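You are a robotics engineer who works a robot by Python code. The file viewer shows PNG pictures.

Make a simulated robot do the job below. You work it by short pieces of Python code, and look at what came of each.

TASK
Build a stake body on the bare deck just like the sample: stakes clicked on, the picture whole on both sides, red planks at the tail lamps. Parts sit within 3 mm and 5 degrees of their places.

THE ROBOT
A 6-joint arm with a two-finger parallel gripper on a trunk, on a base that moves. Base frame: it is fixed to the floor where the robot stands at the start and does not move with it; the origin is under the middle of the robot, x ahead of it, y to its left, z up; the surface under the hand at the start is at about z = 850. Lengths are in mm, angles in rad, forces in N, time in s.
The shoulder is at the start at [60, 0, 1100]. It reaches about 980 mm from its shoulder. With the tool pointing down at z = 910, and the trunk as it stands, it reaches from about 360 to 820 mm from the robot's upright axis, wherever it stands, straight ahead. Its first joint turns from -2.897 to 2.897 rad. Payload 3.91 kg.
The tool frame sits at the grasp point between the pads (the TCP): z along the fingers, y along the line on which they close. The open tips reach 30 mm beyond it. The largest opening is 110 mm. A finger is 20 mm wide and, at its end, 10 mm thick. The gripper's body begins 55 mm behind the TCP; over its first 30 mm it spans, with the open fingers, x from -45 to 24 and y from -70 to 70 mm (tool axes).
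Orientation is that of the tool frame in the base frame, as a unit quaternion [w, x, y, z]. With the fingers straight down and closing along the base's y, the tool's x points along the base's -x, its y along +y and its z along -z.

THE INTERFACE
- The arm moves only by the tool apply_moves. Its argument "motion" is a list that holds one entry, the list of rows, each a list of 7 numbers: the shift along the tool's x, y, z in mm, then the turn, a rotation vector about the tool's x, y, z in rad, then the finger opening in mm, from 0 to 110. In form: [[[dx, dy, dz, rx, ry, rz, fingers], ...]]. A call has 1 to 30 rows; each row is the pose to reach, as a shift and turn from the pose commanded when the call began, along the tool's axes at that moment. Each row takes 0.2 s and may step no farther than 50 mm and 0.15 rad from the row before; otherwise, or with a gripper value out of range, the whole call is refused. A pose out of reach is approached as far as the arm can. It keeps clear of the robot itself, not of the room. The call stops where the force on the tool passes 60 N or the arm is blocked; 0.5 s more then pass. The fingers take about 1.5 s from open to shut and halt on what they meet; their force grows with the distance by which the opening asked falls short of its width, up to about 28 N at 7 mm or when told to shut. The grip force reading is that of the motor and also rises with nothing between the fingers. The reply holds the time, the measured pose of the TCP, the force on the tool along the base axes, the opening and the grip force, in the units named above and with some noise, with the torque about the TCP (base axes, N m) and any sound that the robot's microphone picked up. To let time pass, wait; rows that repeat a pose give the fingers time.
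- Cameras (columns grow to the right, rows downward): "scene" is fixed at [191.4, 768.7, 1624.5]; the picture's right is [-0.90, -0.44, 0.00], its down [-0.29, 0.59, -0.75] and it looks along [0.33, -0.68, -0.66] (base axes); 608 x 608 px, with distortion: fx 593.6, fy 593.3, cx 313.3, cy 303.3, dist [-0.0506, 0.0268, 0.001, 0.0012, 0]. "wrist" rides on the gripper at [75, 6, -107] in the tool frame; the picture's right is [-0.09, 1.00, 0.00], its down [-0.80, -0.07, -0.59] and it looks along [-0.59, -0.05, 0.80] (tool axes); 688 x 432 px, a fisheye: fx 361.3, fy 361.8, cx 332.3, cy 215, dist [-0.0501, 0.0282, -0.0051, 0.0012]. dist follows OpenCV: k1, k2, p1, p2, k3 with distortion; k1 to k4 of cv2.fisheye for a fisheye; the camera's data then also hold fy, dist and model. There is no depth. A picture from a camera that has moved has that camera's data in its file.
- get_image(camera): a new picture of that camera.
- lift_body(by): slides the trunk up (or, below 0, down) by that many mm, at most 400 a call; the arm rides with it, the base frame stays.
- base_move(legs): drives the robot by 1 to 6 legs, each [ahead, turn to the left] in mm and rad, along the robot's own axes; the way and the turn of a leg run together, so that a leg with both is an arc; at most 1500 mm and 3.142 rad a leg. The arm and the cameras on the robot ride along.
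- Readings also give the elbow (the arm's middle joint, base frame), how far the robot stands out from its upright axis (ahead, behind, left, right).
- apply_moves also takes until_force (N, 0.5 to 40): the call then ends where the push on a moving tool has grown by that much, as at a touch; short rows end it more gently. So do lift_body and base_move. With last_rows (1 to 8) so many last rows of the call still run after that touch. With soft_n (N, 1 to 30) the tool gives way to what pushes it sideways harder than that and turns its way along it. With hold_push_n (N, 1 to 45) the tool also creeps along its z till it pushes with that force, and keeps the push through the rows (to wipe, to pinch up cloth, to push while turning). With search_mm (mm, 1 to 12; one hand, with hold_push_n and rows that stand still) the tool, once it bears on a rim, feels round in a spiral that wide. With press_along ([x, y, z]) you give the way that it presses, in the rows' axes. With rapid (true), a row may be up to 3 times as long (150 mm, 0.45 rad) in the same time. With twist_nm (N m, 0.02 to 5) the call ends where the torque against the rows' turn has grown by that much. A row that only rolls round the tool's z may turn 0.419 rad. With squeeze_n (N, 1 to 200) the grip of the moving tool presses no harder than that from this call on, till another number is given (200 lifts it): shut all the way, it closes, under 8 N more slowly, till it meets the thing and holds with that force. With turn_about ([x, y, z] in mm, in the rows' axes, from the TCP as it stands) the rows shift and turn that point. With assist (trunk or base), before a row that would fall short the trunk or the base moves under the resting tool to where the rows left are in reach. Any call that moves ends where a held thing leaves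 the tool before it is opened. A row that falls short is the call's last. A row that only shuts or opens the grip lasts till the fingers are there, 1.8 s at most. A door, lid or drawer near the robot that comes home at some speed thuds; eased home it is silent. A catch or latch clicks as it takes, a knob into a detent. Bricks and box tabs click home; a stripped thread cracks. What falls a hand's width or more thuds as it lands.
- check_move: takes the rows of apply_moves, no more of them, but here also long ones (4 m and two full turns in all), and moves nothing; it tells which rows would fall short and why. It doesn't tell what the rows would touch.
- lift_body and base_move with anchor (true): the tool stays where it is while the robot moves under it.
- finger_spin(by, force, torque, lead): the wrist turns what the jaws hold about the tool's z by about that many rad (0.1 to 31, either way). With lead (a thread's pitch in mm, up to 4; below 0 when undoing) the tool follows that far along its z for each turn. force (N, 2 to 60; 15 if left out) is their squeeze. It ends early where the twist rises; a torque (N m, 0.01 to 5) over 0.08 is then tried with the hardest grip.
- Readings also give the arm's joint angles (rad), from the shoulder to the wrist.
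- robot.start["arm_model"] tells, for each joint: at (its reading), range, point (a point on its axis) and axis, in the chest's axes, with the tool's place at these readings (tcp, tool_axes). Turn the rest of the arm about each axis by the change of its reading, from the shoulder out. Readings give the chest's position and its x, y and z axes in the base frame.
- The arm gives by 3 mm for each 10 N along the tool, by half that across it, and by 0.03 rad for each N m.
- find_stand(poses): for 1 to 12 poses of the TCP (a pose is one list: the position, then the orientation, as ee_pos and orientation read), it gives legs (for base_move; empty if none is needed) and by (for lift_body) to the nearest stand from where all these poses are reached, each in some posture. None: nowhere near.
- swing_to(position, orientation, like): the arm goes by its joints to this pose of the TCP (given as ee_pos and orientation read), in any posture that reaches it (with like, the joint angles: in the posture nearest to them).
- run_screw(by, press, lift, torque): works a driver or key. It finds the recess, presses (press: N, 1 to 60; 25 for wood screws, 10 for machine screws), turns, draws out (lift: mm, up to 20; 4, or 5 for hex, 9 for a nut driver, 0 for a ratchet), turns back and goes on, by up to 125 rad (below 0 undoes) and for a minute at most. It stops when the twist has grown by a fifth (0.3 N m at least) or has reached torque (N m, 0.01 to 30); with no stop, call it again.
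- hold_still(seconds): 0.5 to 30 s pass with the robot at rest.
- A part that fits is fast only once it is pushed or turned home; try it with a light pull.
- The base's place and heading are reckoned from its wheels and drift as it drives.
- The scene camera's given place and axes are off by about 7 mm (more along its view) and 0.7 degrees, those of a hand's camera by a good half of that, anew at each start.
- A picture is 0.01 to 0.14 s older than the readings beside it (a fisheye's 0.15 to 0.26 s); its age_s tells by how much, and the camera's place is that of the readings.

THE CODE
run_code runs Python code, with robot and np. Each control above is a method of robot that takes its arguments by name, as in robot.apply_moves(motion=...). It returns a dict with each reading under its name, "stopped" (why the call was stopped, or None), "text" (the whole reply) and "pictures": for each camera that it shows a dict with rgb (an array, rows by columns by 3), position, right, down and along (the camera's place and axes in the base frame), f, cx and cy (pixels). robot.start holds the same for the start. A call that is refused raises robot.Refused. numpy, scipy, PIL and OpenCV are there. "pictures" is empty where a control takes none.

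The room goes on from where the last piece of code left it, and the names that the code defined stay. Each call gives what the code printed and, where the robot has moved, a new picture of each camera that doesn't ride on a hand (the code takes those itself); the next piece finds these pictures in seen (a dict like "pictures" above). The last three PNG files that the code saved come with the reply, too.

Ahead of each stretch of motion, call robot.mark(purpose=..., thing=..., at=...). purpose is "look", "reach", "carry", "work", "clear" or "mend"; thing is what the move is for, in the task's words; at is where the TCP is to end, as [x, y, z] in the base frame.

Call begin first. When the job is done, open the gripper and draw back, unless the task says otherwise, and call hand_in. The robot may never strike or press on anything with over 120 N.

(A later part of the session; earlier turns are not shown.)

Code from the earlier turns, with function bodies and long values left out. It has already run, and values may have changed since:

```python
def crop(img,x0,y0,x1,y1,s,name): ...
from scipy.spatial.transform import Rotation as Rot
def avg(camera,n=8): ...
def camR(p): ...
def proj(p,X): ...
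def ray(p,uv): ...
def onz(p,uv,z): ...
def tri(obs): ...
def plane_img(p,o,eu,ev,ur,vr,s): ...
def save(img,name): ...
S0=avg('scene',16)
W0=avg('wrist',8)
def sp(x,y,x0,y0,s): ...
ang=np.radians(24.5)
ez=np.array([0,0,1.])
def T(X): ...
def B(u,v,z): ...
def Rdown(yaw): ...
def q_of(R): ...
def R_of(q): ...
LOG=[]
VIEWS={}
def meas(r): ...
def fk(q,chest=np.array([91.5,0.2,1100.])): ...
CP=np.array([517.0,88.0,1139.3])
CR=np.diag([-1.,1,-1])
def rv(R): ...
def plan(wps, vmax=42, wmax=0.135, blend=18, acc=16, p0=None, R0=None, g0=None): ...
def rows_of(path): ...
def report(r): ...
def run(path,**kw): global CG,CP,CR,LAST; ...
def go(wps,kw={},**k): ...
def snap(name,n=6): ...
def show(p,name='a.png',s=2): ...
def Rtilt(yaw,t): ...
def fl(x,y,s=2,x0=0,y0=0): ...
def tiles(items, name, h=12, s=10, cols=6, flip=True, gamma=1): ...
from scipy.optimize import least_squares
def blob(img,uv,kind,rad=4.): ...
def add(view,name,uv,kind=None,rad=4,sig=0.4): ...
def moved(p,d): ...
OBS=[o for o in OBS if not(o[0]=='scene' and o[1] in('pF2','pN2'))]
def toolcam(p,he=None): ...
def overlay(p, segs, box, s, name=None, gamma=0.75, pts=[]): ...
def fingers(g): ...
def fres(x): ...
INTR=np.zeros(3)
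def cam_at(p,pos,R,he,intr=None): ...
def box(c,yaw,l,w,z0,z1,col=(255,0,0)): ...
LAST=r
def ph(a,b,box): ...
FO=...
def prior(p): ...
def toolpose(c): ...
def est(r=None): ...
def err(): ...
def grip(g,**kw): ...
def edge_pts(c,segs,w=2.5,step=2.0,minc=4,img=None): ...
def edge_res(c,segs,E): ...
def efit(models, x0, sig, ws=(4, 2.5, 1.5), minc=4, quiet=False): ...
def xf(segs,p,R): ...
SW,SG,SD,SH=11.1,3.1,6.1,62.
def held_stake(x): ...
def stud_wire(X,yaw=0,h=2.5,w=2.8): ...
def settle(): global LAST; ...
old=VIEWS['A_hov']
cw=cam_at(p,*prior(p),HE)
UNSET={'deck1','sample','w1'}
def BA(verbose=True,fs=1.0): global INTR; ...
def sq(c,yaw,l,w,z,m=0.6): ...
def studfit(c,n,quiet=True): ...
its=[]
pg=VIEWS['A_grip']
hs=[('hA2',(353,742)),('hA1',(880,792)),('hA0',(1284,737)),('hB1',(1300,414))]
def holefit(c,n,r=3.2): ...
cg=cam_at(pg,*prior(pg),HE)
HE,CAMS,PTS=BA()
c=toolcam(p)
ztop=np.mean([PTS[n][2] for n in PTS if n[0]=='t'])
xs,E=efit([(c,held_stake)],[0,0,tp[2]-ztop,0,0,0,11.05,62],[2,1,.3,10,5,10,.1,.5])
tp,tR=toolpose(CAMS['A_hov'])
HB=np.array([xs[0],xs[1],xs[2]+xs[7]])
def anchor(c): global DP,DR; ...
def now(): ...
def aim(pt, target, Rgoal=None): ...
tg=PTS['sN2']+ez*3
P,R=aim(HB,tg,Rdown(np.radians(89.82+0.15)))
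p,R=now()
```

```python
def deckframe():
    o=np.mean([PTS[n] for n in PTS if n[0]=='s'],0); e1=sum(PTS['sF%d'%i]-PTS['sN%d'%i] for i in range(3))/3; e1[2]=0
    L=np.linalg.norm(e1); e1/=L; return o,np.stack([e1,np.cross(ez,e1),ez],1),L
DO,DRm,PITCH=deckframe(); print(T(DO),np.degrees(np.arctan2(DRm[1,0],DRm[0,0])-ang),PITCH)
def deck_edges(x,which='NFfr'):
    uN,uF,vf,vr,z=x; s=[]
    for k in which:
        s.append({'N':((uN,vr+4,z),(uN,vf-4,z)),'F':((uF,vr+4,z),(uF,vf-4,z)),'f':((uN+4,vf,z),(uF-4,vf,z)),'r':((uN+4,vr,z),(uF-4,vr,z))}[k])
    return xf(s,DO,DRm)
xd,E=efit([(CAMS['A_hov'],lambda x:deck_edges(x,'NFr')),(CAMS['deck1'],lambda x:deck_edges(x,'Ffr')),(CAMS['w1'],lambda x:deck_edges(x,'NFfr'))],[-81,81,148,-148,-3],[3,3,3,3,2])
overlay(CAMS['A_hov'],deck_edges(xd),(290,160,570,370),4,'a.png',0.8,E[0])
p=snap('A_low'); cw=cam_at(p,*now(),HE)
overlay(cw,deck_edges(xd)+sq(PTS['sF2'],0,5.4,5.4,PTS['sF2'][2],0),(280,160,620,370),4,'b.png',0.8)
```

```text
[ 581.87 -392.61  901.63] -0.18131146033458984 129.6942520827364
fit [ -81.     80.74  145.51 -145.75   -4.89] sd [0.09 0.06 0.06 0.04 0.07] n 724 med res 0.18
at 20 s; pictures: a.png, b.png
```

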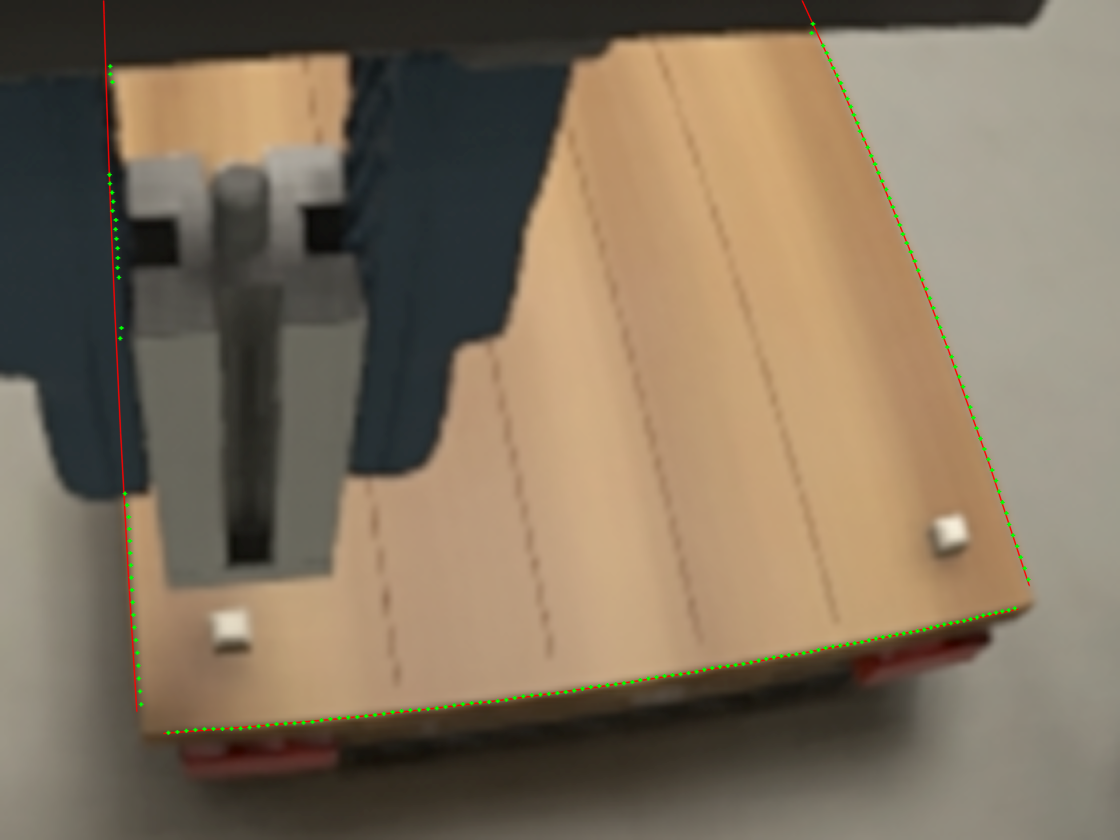

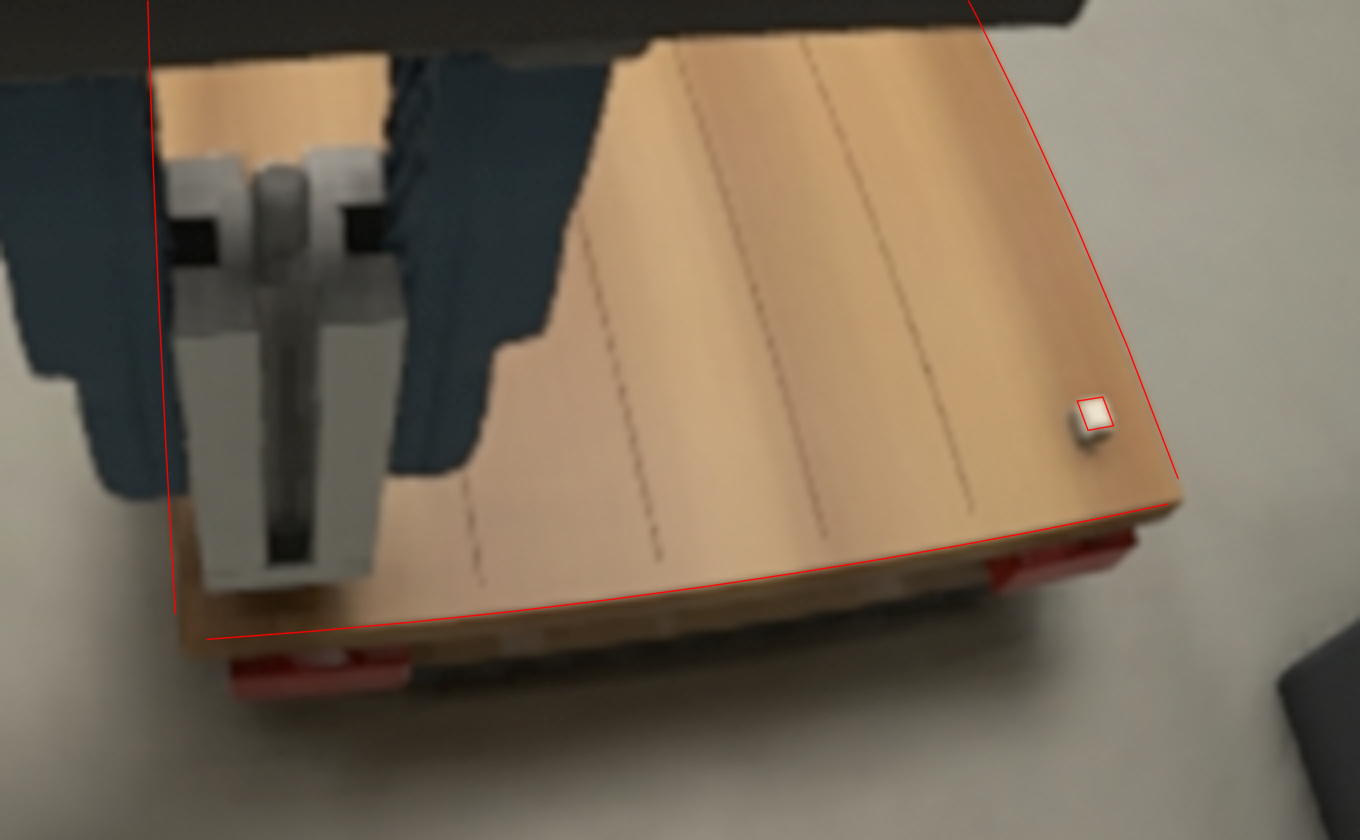

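```python
robot.mark(purpose='work',thing='click the stake onto its stud',at=B(516.6,-522.1,954).tolist())
def foot(n):
    p,R=now(); print('   foot - stud top',T(p+R@HB-PTS[n]),1000*T(rv(R@Rdown(np.radians(89.82)).T)))
P,R=aim(HB,PTS['sN2']+ez*2)
path=[(P,R,10)]+[(P-ez*d,R,10) for d in (1,2,3,4,5,6,7,8,9,10)]
r=run(path,until_force=6); foot('sN2'); print(r['text'])
```

```text
t 23.0 T [ 515.44 -522.49  954.8 ] meas-cmd [-0.51  0.35  3.39] rot(mrad) [ 0.58 -4.46  4.02] F [-1.27  0.36  0.1 ] M [ 0.01  0.02 -0.04] grip 21.5 28.0 stop stopped in row 11: the force on the tool changed by as much as was asked; the commanded pose now lies on the row's line, as far along as the tool got
    ["joints allow a turn about the tool's z of: [5.411, -0.524]", 'heard: snap', "stopped in row 11: the force on the tool changed by as much as was asked; the commanded pose now lies on the row's line, as far along as the tool got"]
   foot - stud top [-0.51 -0.13 -5.25] [-1.89  0.07  2.69]
time_s: 23.0
ee_pos: [685.7, -261.7, 954.8]
orientation: [0.0, 0.841, -0.54, 0.002]
force: [-1.3, -0.2, 0.1]
moment: [0.0, 0.02, -0.04]
grip_width: 21.5
grasp_force: 28.0
joint angles: [0.456, 0.721, 0.0, 1.573, -0.002, 0.846, -2.452]
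elbow: [408.7, -128.6, 1373.8]
joints allow a turn about the tool's z of: [5.411, -0.524]
trunk travel left (down, up): [-525.0, 85.0]
robot x, y, heading: [92.9, 1.5, -0.001]
stands out: [656.0, 260.0, 263.0, 361.0]
chest position: [92.2, 0.4, 1099.4]
chest axes: [[1.0, 0.0011, -0.0001], [-0.0011, 1.0, 0.0], [0.0001, 0.0, 1.0]]
heard: snap
stopped in row 11: the force on the tool changed by as much as was asked; the commanded pose now lies on the row's line, as far along as the tool got
at 23 s; pictures: scene
```

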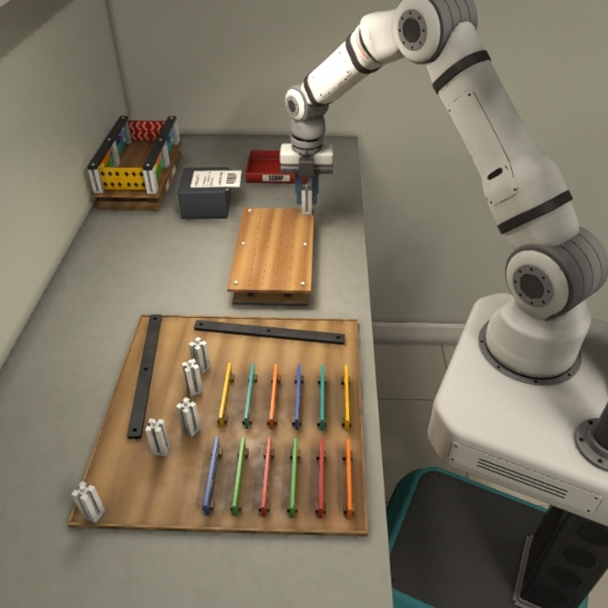

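```python
def resync():
    # after a guarded stop on a vertical line: the command now lies at the tool's height
    global CP
    CP=np.array([CP[0],CP[1],est()[0][2]])
resync()
r=run([(CP+ez*d,CR,10) for d in (0.6,1.2,1.8,1.8,1.8)]); foot('sN2')
```

```text
t 24.1 T [ 515.44 -522.49  954.8 ] meas-cmd [-0.51  0.35 -1.29] rot(mrad) [ 1.18 -1.69  4.02] F [-3.46  0.37 -3.3 ] M [-0.02 -0.01 -0.03] grip 21.5 27.6 stop None
    ['mean force: [-3.31, -0.7, -4.0]', "joints allow a turn about the tool's z of: [5.411, -0.524]"]
   foot - stud top [-0.4  -0.56 -4.06] [-3.91 -0.62  1.35]
at 24 s; pictures: scene
```

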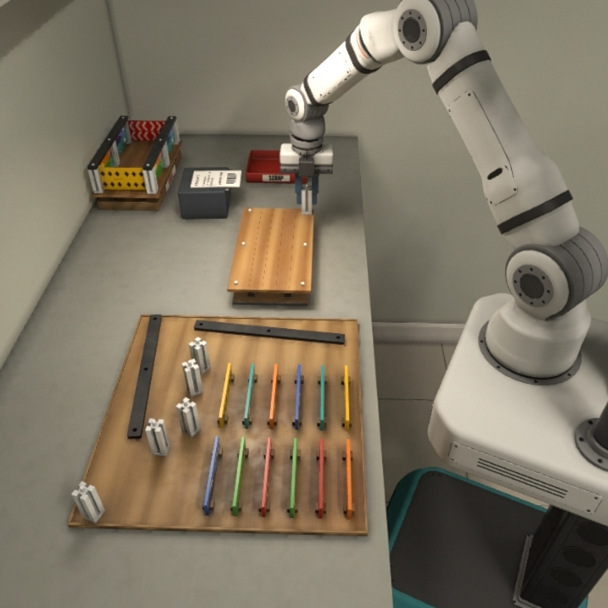

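```python
ZT=np.mean([PTS[n][2] for n in PTS if n[0]=='t'])
def stake_top(x,z=None):
    z=ZT if z is None else z
    w,g,d=11.0,SG,SD; s=[]
    for k in range(4):
        Rk=Rot.from_rotvec([0,0,ang+np.radians(x[2])+k*np.pi/2]).as_matrix()
        s+=xf([((w,g+1,0),(w,w-1,0)),((w,-g-1,0),(w,-w+1,0)),((d+.8,g,0),(w-.8,g,0)),((d+.8,-g,0),(w-.8,-g,0))],B(x[0],x[1],z),Rk)
    return s
def stake_vert(x,c,z=None,lo=57,hi=3):
    # upright edges that face the camera
    z=ZT if z is None else z
    w,g=11.0,SG; s=[]; o=B(x[0],x[1],z); d=c['position']-o
    for k in range(4):
        Rk=Rot.from_rotvec([0,0,ang+np.radians(x[2])+k*np.pi/2]).as_matrix(); dl=Rk.T@d
        if dl[0]>w+8:
            s+=xf([((w,y,-hi),(w,y,-lo)) for y in (-w,w)],o,Rk)
    return s
def stake_model(c,z=None,x0=None):
    def f(x):
        n=len(stake_vert(x0,c,z)); v=stake_vert(x,c,z)
        if len(v)!=n: v=stake_vert(x0,c,z)
        return stake_top(x,z)+v
    return f
ST={'B':[690,-81.5,50],'C':[693.6,-31,28],'D':[686.4,52,52],'E':[725.8,91,-6],'F':[799,203.6,65]}
ims=[]
for k,x0 in ST.items():
    x,E=efit([(CAMS['scene'],stake_top)],np.array(x0)+[-1.5,2.5,0],[3,3,5],ws=(2,1.5,1.2)); ST[k]=x
    if k in 'BC':
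        x,E=efit([(CAMS['A_pre'],stake_top),(CAMS['scene'],stake_top)],x,[3,3,5],ws=(2,1.5,1.2)); ST[k]=x
overlay(CAMS['A_pre'],sum([stake_top(ST[k]) for k in 'BC'],[]),(490,160,600,310),7,'a.png',1)
overlay(CAMS['scene'],sum([stake_top(ST[k]) for k in ST],[]),(60,325,220,530),6,'b.png',1)
```

```text
fit [688.84 -78.14  52.69] sd [0.3  0.29 1.44] n 32 med res 0.12
fit [689.42 -77.84  53.23] sd [0.11 0.12 0.59] n 69 med res 0.15
fit [692.83 -27.84  29.78] sd [0.25 0.27 1.3 ] n 30 med res 0.04
fit [693.37 -27.58  30.03] sd [0.17 0.14 0.75] n 63 med res 0.16
fit [685.01  54.3   55.07] sd [0.24 0.23 1.19] n 32 med res 0.07
fit [724.53  93.11  -4.62] sd [0.23 0.24 1.18] n 32 med res 0.1
fit [797.63 204.35  68.35] sd [0.23 0.19 1.04] n 32 med res 0.11
at 24 s; pictures: a.png, b.png
```

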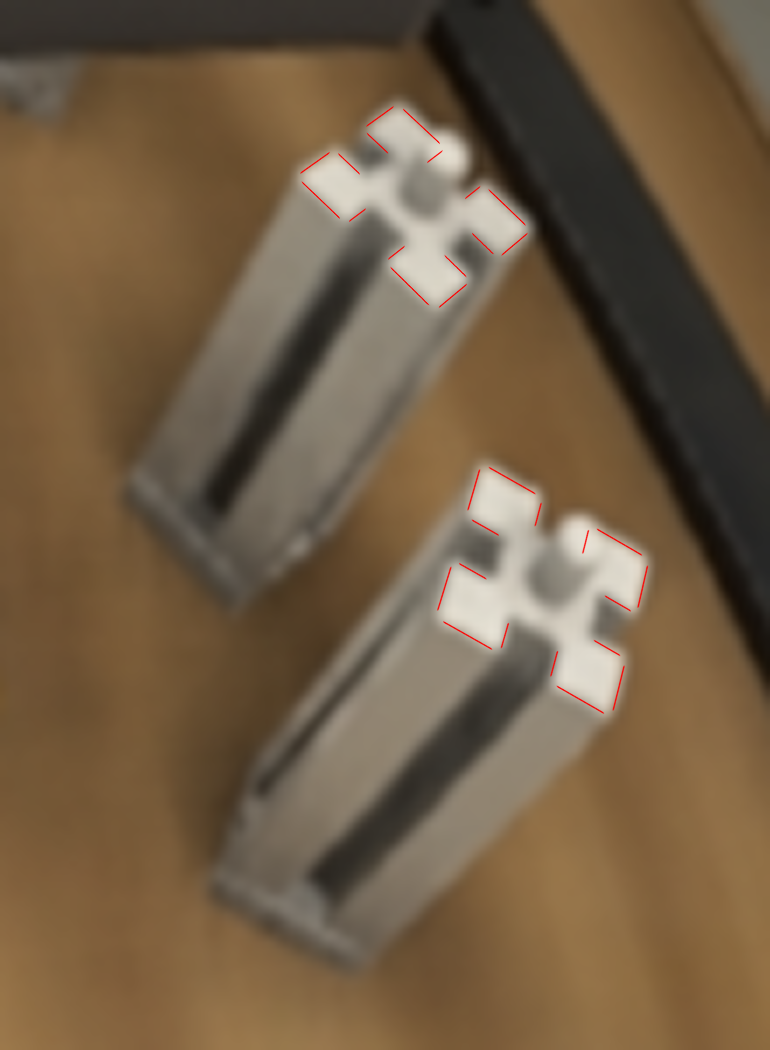

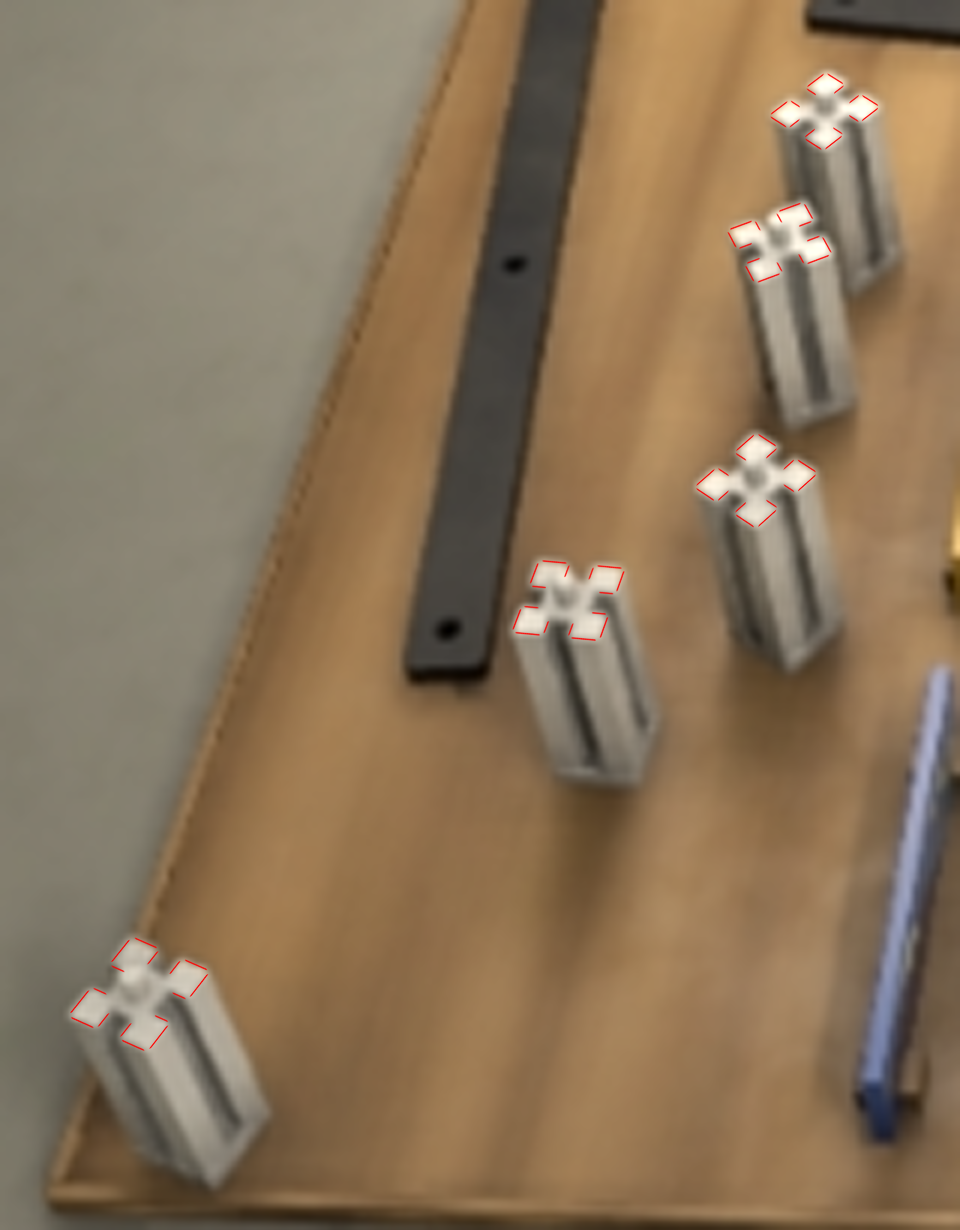

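```python
OFF=B(0.3,1.0,0)
def release(g,what):
    robot.mark(purpose='clear',thing=what,at=(CP+ez*55).tolist()); grip(g)
def fetch_stake(k,yawadd=0,via=[]):
    x=ST[k]; Rg=Rdown(np.radians(x[2]+yawadd)); G=B(x[0],x[1],912)-OFF
    robot.mark(purpose='reach',thing='stake',at=G.tolist())
    go([(np.array([CP[0],CP[1],1022.]),CR,44)]+[(v,Rg,44) for v in via]+[(G+ez*80,Rg,44),(G,Rg,44)],blend=22); err()
    grip(10); return est()
def hover_stake(n,yaw,via=[],zh=1000):
    Rp=Rdown(np.radians(yaw-0.18)); H=np.array([PTS[n][0],PTS[n][1],zh])-OFF
    robot.mark(purpose='carry',thing='stake to its stud on the deck',at=(H-ez*(zh-954)).tolist())
    go([(CP+ez*92,CR,10)]+[(v,Rp,10) for v in via]+[(H,Rp,10)],blend=24); settle()
release(44,'stake')
GP=fetch_stake('B')
snap('B_grip')
hover_stake('sF2',0)
p=snap('B_hov',12); show(p)
```

```text
t 25.3 T [ 515.71 -522.62  954.5 ] meas-cmd [-0.24  0.23 -1.59] rot(mrad) [ 0.58 -4.46  4.02] F [-0.52  0.79  0.3 ] M [ 0.   -0.01 -0.01] grip 43.3 0.0 stop None
    ['mean force: [-0.5, -0.28, -0.03]', "joints allow a turn about the tool's z of: [5.411, -0.524]"]
t 29.3 T [688.34 -79.18 911.8 ] meas-cmd [-0.77 -0.34 -0.2 ] rot(mrad) [-3.38 -2.93  4.44] F [ 0.23 -0.22  0.3 ] M [0.   0.03 0.02] grip 43.3 0.1 stop None
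    ["joints allow a turn about the tool's z of: [3.84, -1.92]"]
   est-cmd [-1.13  0.43 -0.09] fk-cmd [-1.49  1.19  0.03] rot [-2.32 -1.95  3.86]
t 30.3 T [688.74 -79.03 911.3 ] meas-cmd [-0.38 -0.19 -0.7 ] rot(mrad) [-3.38 -2.93  4.44] F [ 1.02  0.31 -0.4 ] M [ 0.01 -0.04 -0.05] grip 21.5 27.5 stop None
    ['mean force: [0.07, 0.18, 0.16]', "joints allow a turn about the tool's z of: [3.84, -1.92]"]
t 33.9 T [ 650.51 -521.74 1000.4 ] meas-cmd [4.5  1.76 0.4 ] rot(mrad) [0.43 1.95 4.85] F [ 0.45  0.02 -0.5 ] M [ 0.02 -0.01  0.03] grip 21.7 27.5 stop None
    ["joints allow a turn about the tool's z of: [3.665, -2.269]"]
t 34.4 T [ 650.11 -521.89 1000.6 ] meas-cmd [4.1  1.61 0.6 ] rot(mrad) [-1.53  2.38  4.85] F [-0.3  -0.41 -1.2 ] M [-0.03 -0.02 -0.02] grip 21.7 28.0 stop None
    ['mean force: [-0.68, 0.1, -0.08]']
   est-cmd [3.06 1.88 0.66] fk-cmd [2.02 2.14 0.71] rot [-0.22  2.79  5.93]
at 34 s; pictures: scene, a.png
```

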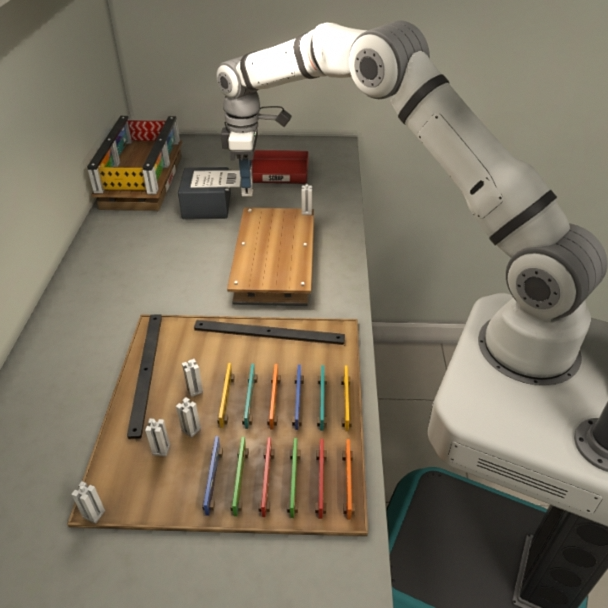

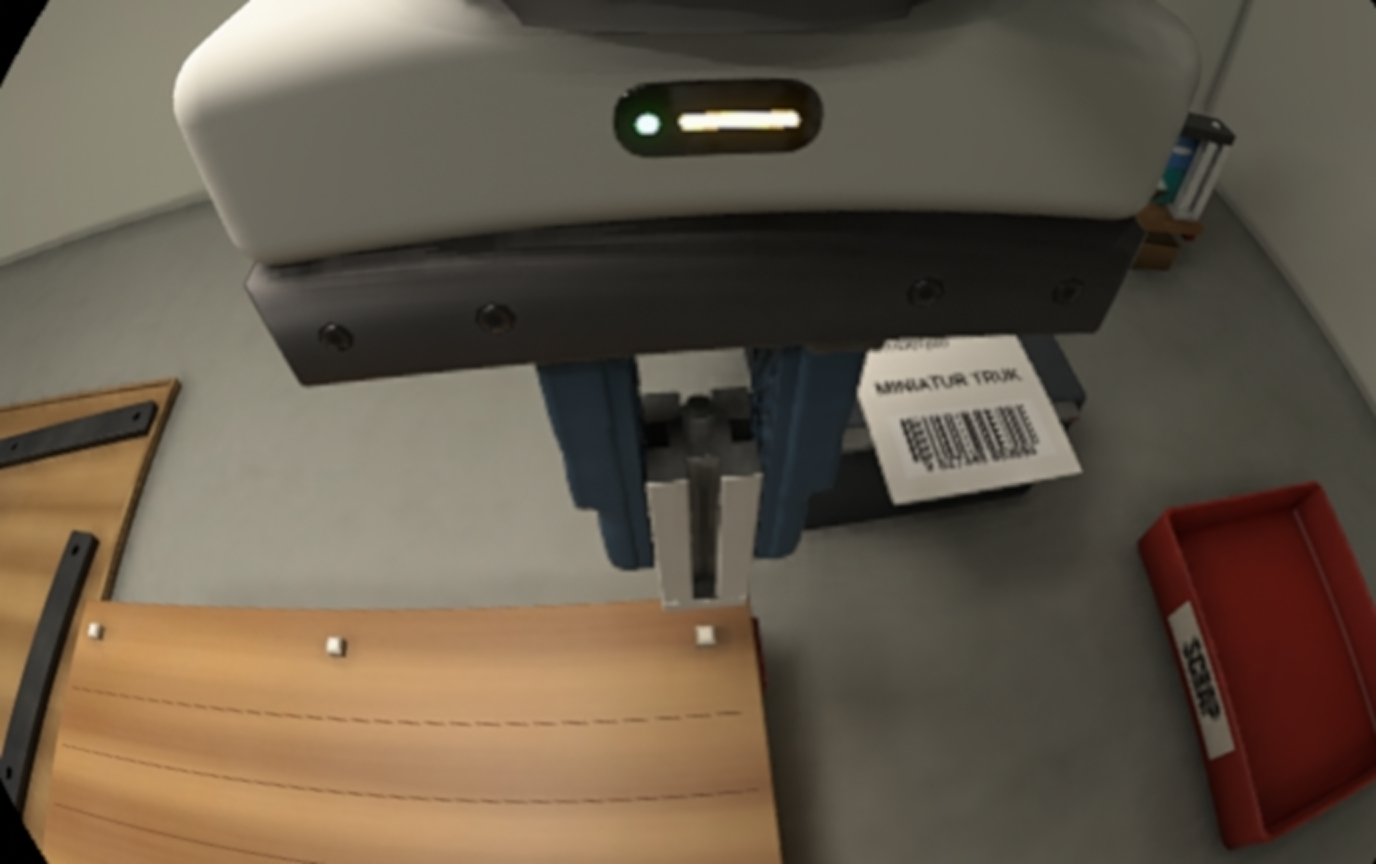

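```python
def locate_stake(view,n,others,zt,img=True):
    global HE,CAMS,PTS,HB,DO,DRm,PITCH
    p=VIEWS[view]; cw=cam_at(p,*prior(p),HE); its=[]
    for m in [n]+others:
        X=PTS[m]; uv0=blob(p['rgb'],proj(cw,X),'b',6.5); Y=onz(cw,uv0,X[2])[0]
        f=lambda x:sq(Y+np.array([x[0],x[1],0]),0,x[2],x[2],X[2],0.8)
        x,E=efit([(cw,f)],[0,0,5.3],[2,2,.3],ws=(1.8,1.3,1.2),quiet=True)
        Y=Y+np.array([x[0],x[1],0]); uv=proj(cw,Y); print(m,'seen - map',T(Y-X),x[2])
        its.append((p['rgb'],uv,E[0]+[uv])); OBS.append((view,m,uv,0.3 if m==n else 0.4))
    tiles(its,'b.png',h=10,s=12,cols=len(its))
    HE,CAMS,PTS=BA(False); DO,DRm,PITCH=deckframe()
    c=toolcam(p)
    xs,E=efit([(c,held_stake)],[-1,0.2,zt,0,-2,-3,10.95,62.3],[2,1,.3,10,4,8,.1,.4])
    overlay(c,held_stake(xs),(305,185,400,335),5,'a.png',0.55,E[0])
    HB=np.array([xs[0],xs[1],xs[2]+xs[7]]); anchor(CAMS[view]); tp,tR=toolpose(CAMS[view])
    print('resid',proj(CAMS[view],PTS[n])-its[0][1],'HB',HB,'foot-stud',T(tp+tR@HB-PTS[n]),'DP',T(DP),1000*T(rv(DR)))
    return xs
xs=locate_stake('B_hov','sF2',['sF1','sF0'],GP[0][2]-ZT)
# how the commanded frame lies against my bookkeeping
L=[l for l in LOG if np.linalg.norm(l['r']['force'])<2.2 and not l['r']['stopped']]
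def cres(x):
    Rr=Rot.from_rotvec(x[3:]/1000).as_matrix(); o=B(600,-300,950)
    return np.concatenate([np.r_[(o+Rr@(l['cp']-o)+x[:3]-est(l['r'])[0])/0.8,1000*rv(Rr@l['cr']@est(l['r'])[1].T)/2.5] for l in L])
s=least_squares(cres,np.zeros(6)); print(T(s.x[:3]),T(s.x[3:]),np.std(s.fun))
```

```text
sF2 seen - map [0.87 0.05 0.  ] 5.282468663201767
sF1 seen - map [0.67 0.25 0.  ] 5.293611756747695
sF0 seen - map [0.38 0.34 0.  ] 5.50351739511333
cost 16.235969064848113 he [  8.25   0.73 -13.05   4.33   1.04   8.24] [0.61 0.27 1.18 2.5  2.63 1.89] scene [-10.78   2.54   2.98  -0.53   7.45  -5.56] intr [ 0.31  0.66 -0.02] [0.64 0.94 0.74] finger [ 1.09 -0.59 -0.  ]
fit [-4.53 -0.01 -2.35 -8.31 -0.59  0.45 10.99 67.15] sd [1.06 0.18 1.1  8.92 2.63 6.27 0.1  1.69] n 128 med res 0.25
resid [-0.01 -0.12] HB [-4.53 -0.01 64.8 ] foot-stud [ 6.67  0.69 33.74] DP [ 1.17  0.18 -0.72] [-0.35 -0.57 -0.97]
[ 0.2   1.02 -0.01] [ 0.03 -0.66  3.11] 0.9947740620507177
at 34 s; pictures: b.png, a.png
```

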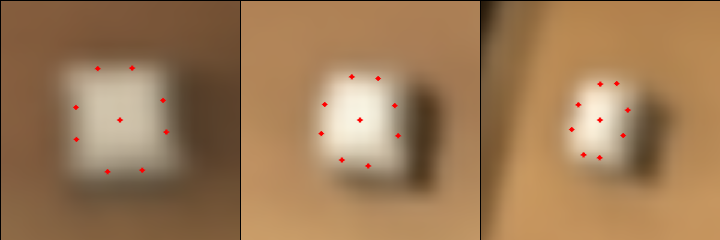

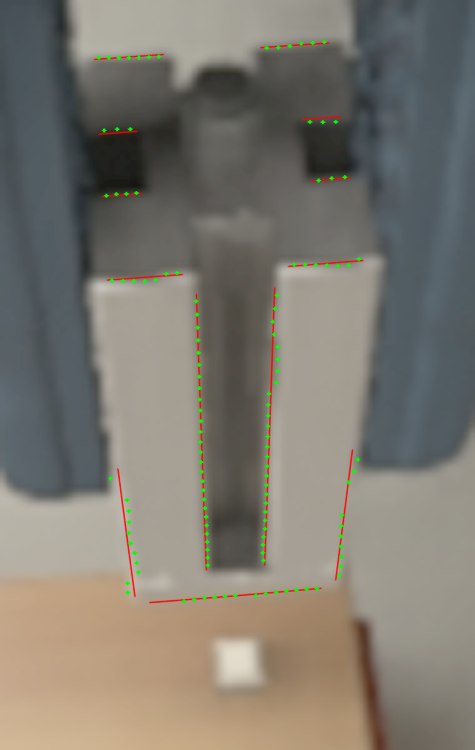

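```python
def efit(models,x0,sig,ws=(4,2.5,1.5),minc=4,quiet=False,xi=None):
    x0=np.array(x0,float); x=x0.copy() if xi is None else np.array(xi,float); sig=np.array(sig,float)
    for w in ws:
        Es=[edge_pts(c,f(x),w,minc=minc) for c,f in models]
        er=lambda y:np.concatenate([edge_res(c,f(y),E) for (c,f),E in zip(models,Es) if E])
        k=max(w/3,0.4)
        def fun(y):
            r=er(y); return np.r_[np.sign(r)*k*np.sqrt(np.log1p((r/k)**2))/0.6,(y-x0)/sig]
        s=least_squares(fun,x); x=s.x
    r=er(x)
    if not quiet: print('fit',x,'sd',np.sqrt(np.diag(np.linalg.pinv(s.jac.T@s.jac))),'n',len(r),'med res',np.median(np.abs(r)).round(2))
    return x,[[e[2] for e in E] for E in Es]
def inhand(view,zt,name='a.png'):
    global HB
    c=toolcam(VIEWS[view])
    xs,E=efit([(c,held_stake)],[-1,0.2,zt,0,-2,-3,10.95,62.3],[2,.5,.15,5,3,6,.05,.1])
    HB=np.array([xs[0],xs[1],xs[2]+xs[7]]); print('HB',HB)
    return overlay(c,held_stake(xs),(305,185,400,335),5,name,0.55,E[0])
ZT=np.mean([PTS[n][2] for n in PTS if n[0]=='t'])
a=inhand('A_hov',-5.1); b=inhand('B_grip',GP[0][2]-ZT); d=inhand('B_hov',GP[0][2]-ZT)
save(np.hstack([a,b,d]),'a.png')
tp,tR=toolpose(CAMS['B_hov']); print(T(tp+tR@HB-PTS['sF2']))
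```

```text
fit [-0.28  0.27 -5.09  4.18 -2.72 -5.08 10.94 62.32] sd [0.12 0.08 0.14 1.89 1.9  4.4  0.03 0.1 ] n 133 med res 0.21
HB [-0.28  0.27 57.23]
fit [ -2.5   -0.04  -5.74 -15.58   0.04  -6.06  10.94  62.23] sd [0.15 0.1  0.15 2.35 1.96 4.88 0.04 0.1 ] n 128 med res 0.41
HB [-2.5  -0.04 56.49]
fit [-1.04  0.43 -5.79  6.43 -4.73 -2.33 10.92 62.32] sd [0.13 0.1  0.14 2.03 1.94 4.68 0.04 0.1 ] n 121 med res 0.34
HB [-1.04  0.43 56.53]
[ 3.19  1.13 42.01]
at 34 s; pictures: a.png
```

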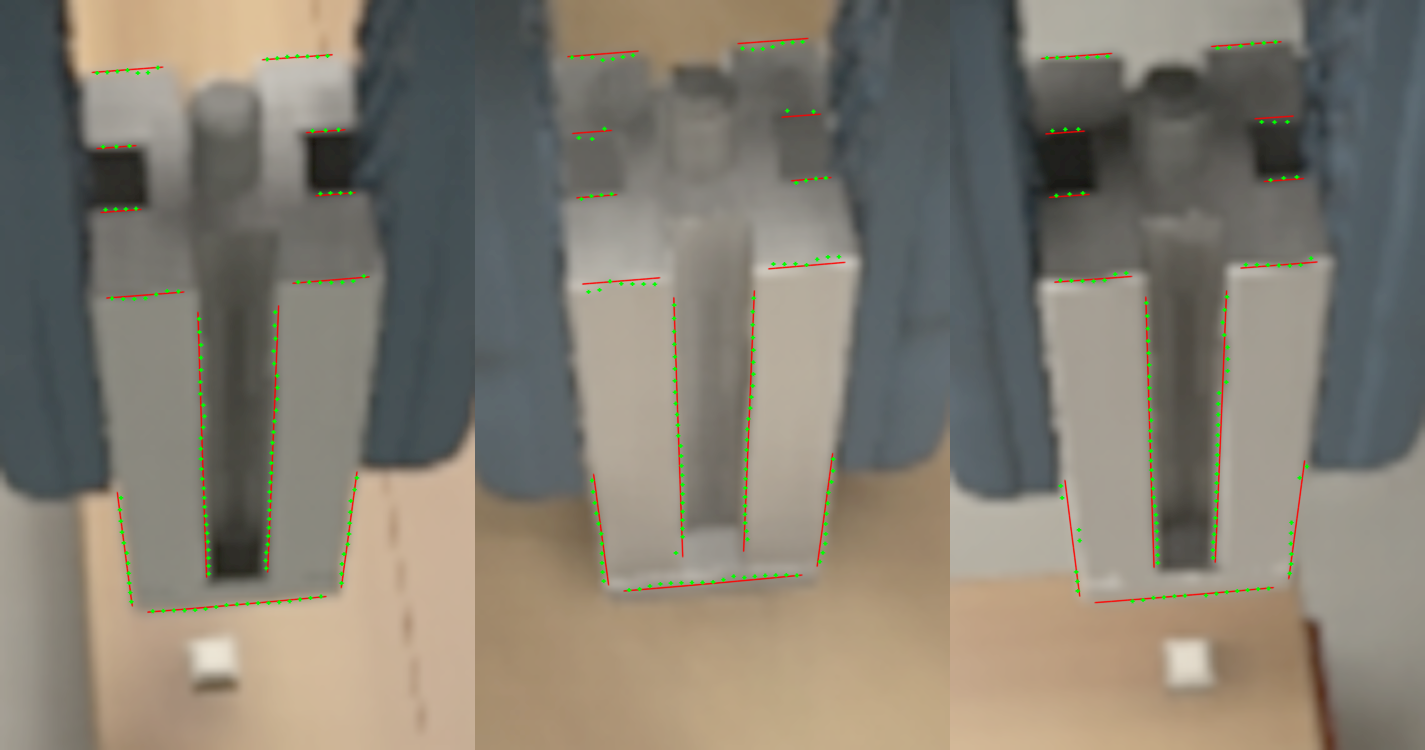

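```python
def rebase(x):
    global CP,CR
    Rr=Rot.from_rotvec(x[3:]/1000).as_matrix(); o=B(600,-300,950)
    CP=o+Rr@(CP-o)+x[:3]; CR=Rr@CR
    for l in LOG: l['cp']=o+Rr@(l['cp']-o)+x[:3]; l['cr']=Rr@l['cr']
rebase(s.x); OFF=np.zeros(3)
HB=np.array([-1.2,0.3,56.5])
def foot(n,yaw=None):
    p,R=now(); y=round((np.degrees(np.arctan2(-R[1,0],-R[0,0])-ang))/90)*90
    d=T(p+R@HB-PTS[n]); print('   foot - stud top',d,1000*T(rv(R@Rdown(np.radians(y-0.18)).T))); return d
def seat(n,yaw):
    Rg=Rdown(np.radians(yaw-0.18))
    P,_=aim(HB,PTS[n]+ez*3.5,Rg)
    go([(P,Rg,10)],vmax=20,acc=7); foot(n)
    robot.mark(purpose='work',thing='click the stake onto its stud',at=(P-ez*8.5).tolist())
    P,R=aim(HB,PTS[n]+ez*1.5)
    r=run([(P,R,10)]+[(P-ez*d,R,10) for d in (1.2,2.4,3.6,4.8,6,7.2,8.4,9.6,10.8)],until_force=8); d=foot(n)
    if r['stopped']: resync()
    if 'snap' in r['text'] and d[2]<-4:
        dz=max(0,r['force'][2])*0.3 if not r['stopped'] else 0
        r=run([(CP+ez*(d+dz),CR,10) for d in (0.9,1.8,1.8,1.8)]); foot(n)
    return r
r=seat('sF2',0)
```

```text
t 35.7 T [ 642.97 -524.79  961.6 ] meas-cmd [-0.42 -1.45  0.13] rot(mrad) [ 0.85  3.91 -5.35] F [ 0.21  0.45 -0.1 ] M [-0.02  0.01 -0.05] grip 21.7 28.1 stop None
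    ["joints allow a turn about the tool's z of: [3.665, -2.269]"]
   foot - stud top [-1.77 -0.82  3.77] [ 0.6   3.04 -5.55]
t 38.1 T [ 646.12 -524.13  953.7 ] meas-cmd [ 0.97 -1.61  5.3 ] rot(mrad) [-0.43 -1.95 -3.39] F [-0.01 -0.98 -0.5 ] M [-0.    0.02 -0.03] grip 21.7 28.5 stop stopped in row 9: the force on the tool changed by as much as was asked; the commanded pose now lies on the row's line, as far along as the tool got
    ["joints allow a turn about the tool's z of: [3.665, -2.269]", 'heard: snap', "stopped in row 9: the force on the tool changed by as much as was asked; the commanded pose now lies on the row's line, as far along as the tool got"]
   foot - stud top [ 0.62 -0.83 -5.13] [-0.17 -3.01 -6.49]
t 39.0 T [ 646.21 -524.18  953.7 ] meas-cmd [ 1.06 -1.65 -1.72] rot(mrad) [ 0.    0.   -3.39] F [-0.58  1.14 -5.1 ] M [-0.02  0.02  0.01] grip 21.7 27.8 stop None
    ['mean force: [-0.22, 0.49, -5.29]', "joints allow a turn about the tool's z of: [3.665, -2.269]"]
   foot - stud top [-0.38 -0.54 -4.44] [-0.12 -0.36 -6.51]
at 39 s; pictures: scene
```

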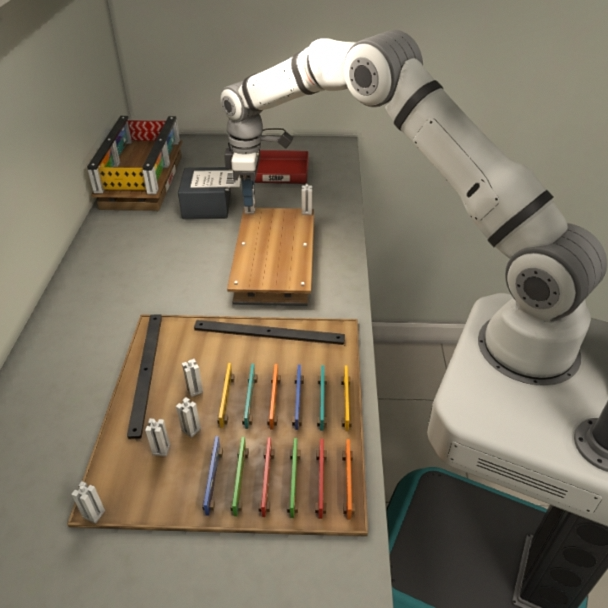

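```python
def locate_stake(view,n,others,zt):
    global HE,CAMS,PTS,HB,DO,DRm,PITCH,ZT
    p=VIEWS[view]; cw=cam_at(p,*prior(p),HE); its=[]
    for m in [n]+others:
        X=PTS[m]; uv0=blob(p['rgb'],proj(cw,X),'b',6.5); Y=onz(cw,uv0,X[2])[0]
        f=lambda x:sq(Y+np.array([x[0],x[1],0]),0,x[2],x[2],X[2],0.8)
        x,E=efit([(cw,f)],[0,0,5.3],[2,2,.3],ws=(1.8,1.3,1.2),quiet=True)
        Y=Y+np.array([x[0],x[1],0]); uv=proj(cw,Y); print(m,'seen - map',T(Y-X),x[2])
        its.append((p['rgb'],uv,E[0]+[uv])); OBS.append((view,m,uv,0.3 if m==n else 0.4))
    tiles(its,'b.png',h=10,s=12,cols=len(its))
    HE,CAMS,PTS=BA(False); DO,DRm,PITCH=deckframe(); ZT=np.mean([PTS[n][2] for n in PTS if n[0]=='t'])
    inhand(view,zt,'c.png'); anchor(CAMS[view]); tp,tR=toolpose(CAMS[view])
    print('resid',proj(CAMS[view],PTS[n])-its[0][1],'foot-stud',T(tp+tR@HB-PTS[n]),'DP',T(DP),1000*T(rv(DR)))
release(44,'stake')
GP=fetch_stake('C')
hover_stake('sF1',0)
p=snap('C_hov',12); show(p)
locate_stake('C_hov','sF1',['sF0'],GP[0][2]-ZT)
```

```text
t 40.6 T [ 645.7  -523.61  954.9 ] meas-cmd [ 0.55 -1.09 -0.52] rot(mrad) [-0.43 -1.95 -3.39] F [ 0.09 -0.04  0.  ] M [-0.01  0.    0.03] grip 43.7 0.0 stop None
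    ['mean force: [0.46, 0.42, -0.31]', "joints allow a turn about the tool's z of: [3.665, -2.269]"]
t 44.6 T [696.05 -28.74 912.3 ] meas-cmd [ 2.69 -1.15  0.3 ] rot(mrad) [ 0.    0.   -4.75] F [ 0.32 -0.26  0.  ] M [-0.02 -0.    0.  ] grip 43.7 0.0 stop None
    ["joints allow a turn about the tool's z of: [3.491, -2.443]"]
   est-cmd [ 2.4  -0.7   0.37] fk-cmd [ 2.12 -0.24  0.45] rot [-0.   -0.51 -4.04]
t 45.4 T [694.8  -27.39 912.9 ] meas-cmd [1.43 0.19 0.9 ] rot(mrad) [ 0.    0.   -4.75] F [-0.05  0.13  1.5 ] M [ 0.    0.03 -0.01] grip 21.4 28.0 stop None
    ['mean force: [-0.1, 0.36, 0.07]', "joints allow a turn about the tool's z of: [3.491, -2.443]"]
t 48.6 T [ 647.16 -392.84 1000.4 ] meas-cmd [ 0.25 -0.04  0.4 ] rot(mrad) [-1.1   4.33  0.51] F [ 0.31  0.19 -0.8 ] M [-0.01  0.03  0.01] grip 21.5 27.9 stop None
    ["joints allow a turn about the tool's z of: [3.491, -2.443]"]
t 49.1 T [ 647.1  -392.49 1000.6 ] meas-cmd [0.2  0.31 0.6 ] rot(mrad) [-3.05  4.76  0.51] F [ 0.21  0.45 -0.2 ] M [0.   0.03 0.  ] grip 21.5 27.8 stop None
    ['mean force: [-0.12, 0.01, -0.2]']
   est-cmd [0.32 0.34 0.41] fk-cmd [0.45 0.37 0.22] rot [-2.18  2.38 -1.98]
sF1 seen - map [-0.95  0.19  0.  ] 5.437526772733715
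sF0 seen - map [-0.34  0.47  0.  ] 5.426258714619392
cost 18.186872039457473 he [  8.09   0.73 -12.8    4.38   0.74   8.05] [0.6  0.27 1.16 2.5  2.63 1.87] scene [-10.92   2.85   2.79  -0.62   7.39  -5.68] intr [0.25 0.68 0.06] [0.63 0.94 0.74] finger [ 1.03 -0.61 -0.05]
fit [ 1.06  0.47 -4.34  7.51 -1.24 -2.83 10.91 62.31] sd [0.13 0.09 0.15 2.   2.04 4.65 0.04 0.1 ] n 125 med res 0.31
HB [ 1.06  0.47 57.98]
resid [0.08 0.29] foot-stud [ 0.14  0.25 40.67] DP [ 1.    0.31 -0.29] [-0.7  -0.13  1.25]
at 49 s; pictures: scene, a.png, b.png, c.png
```

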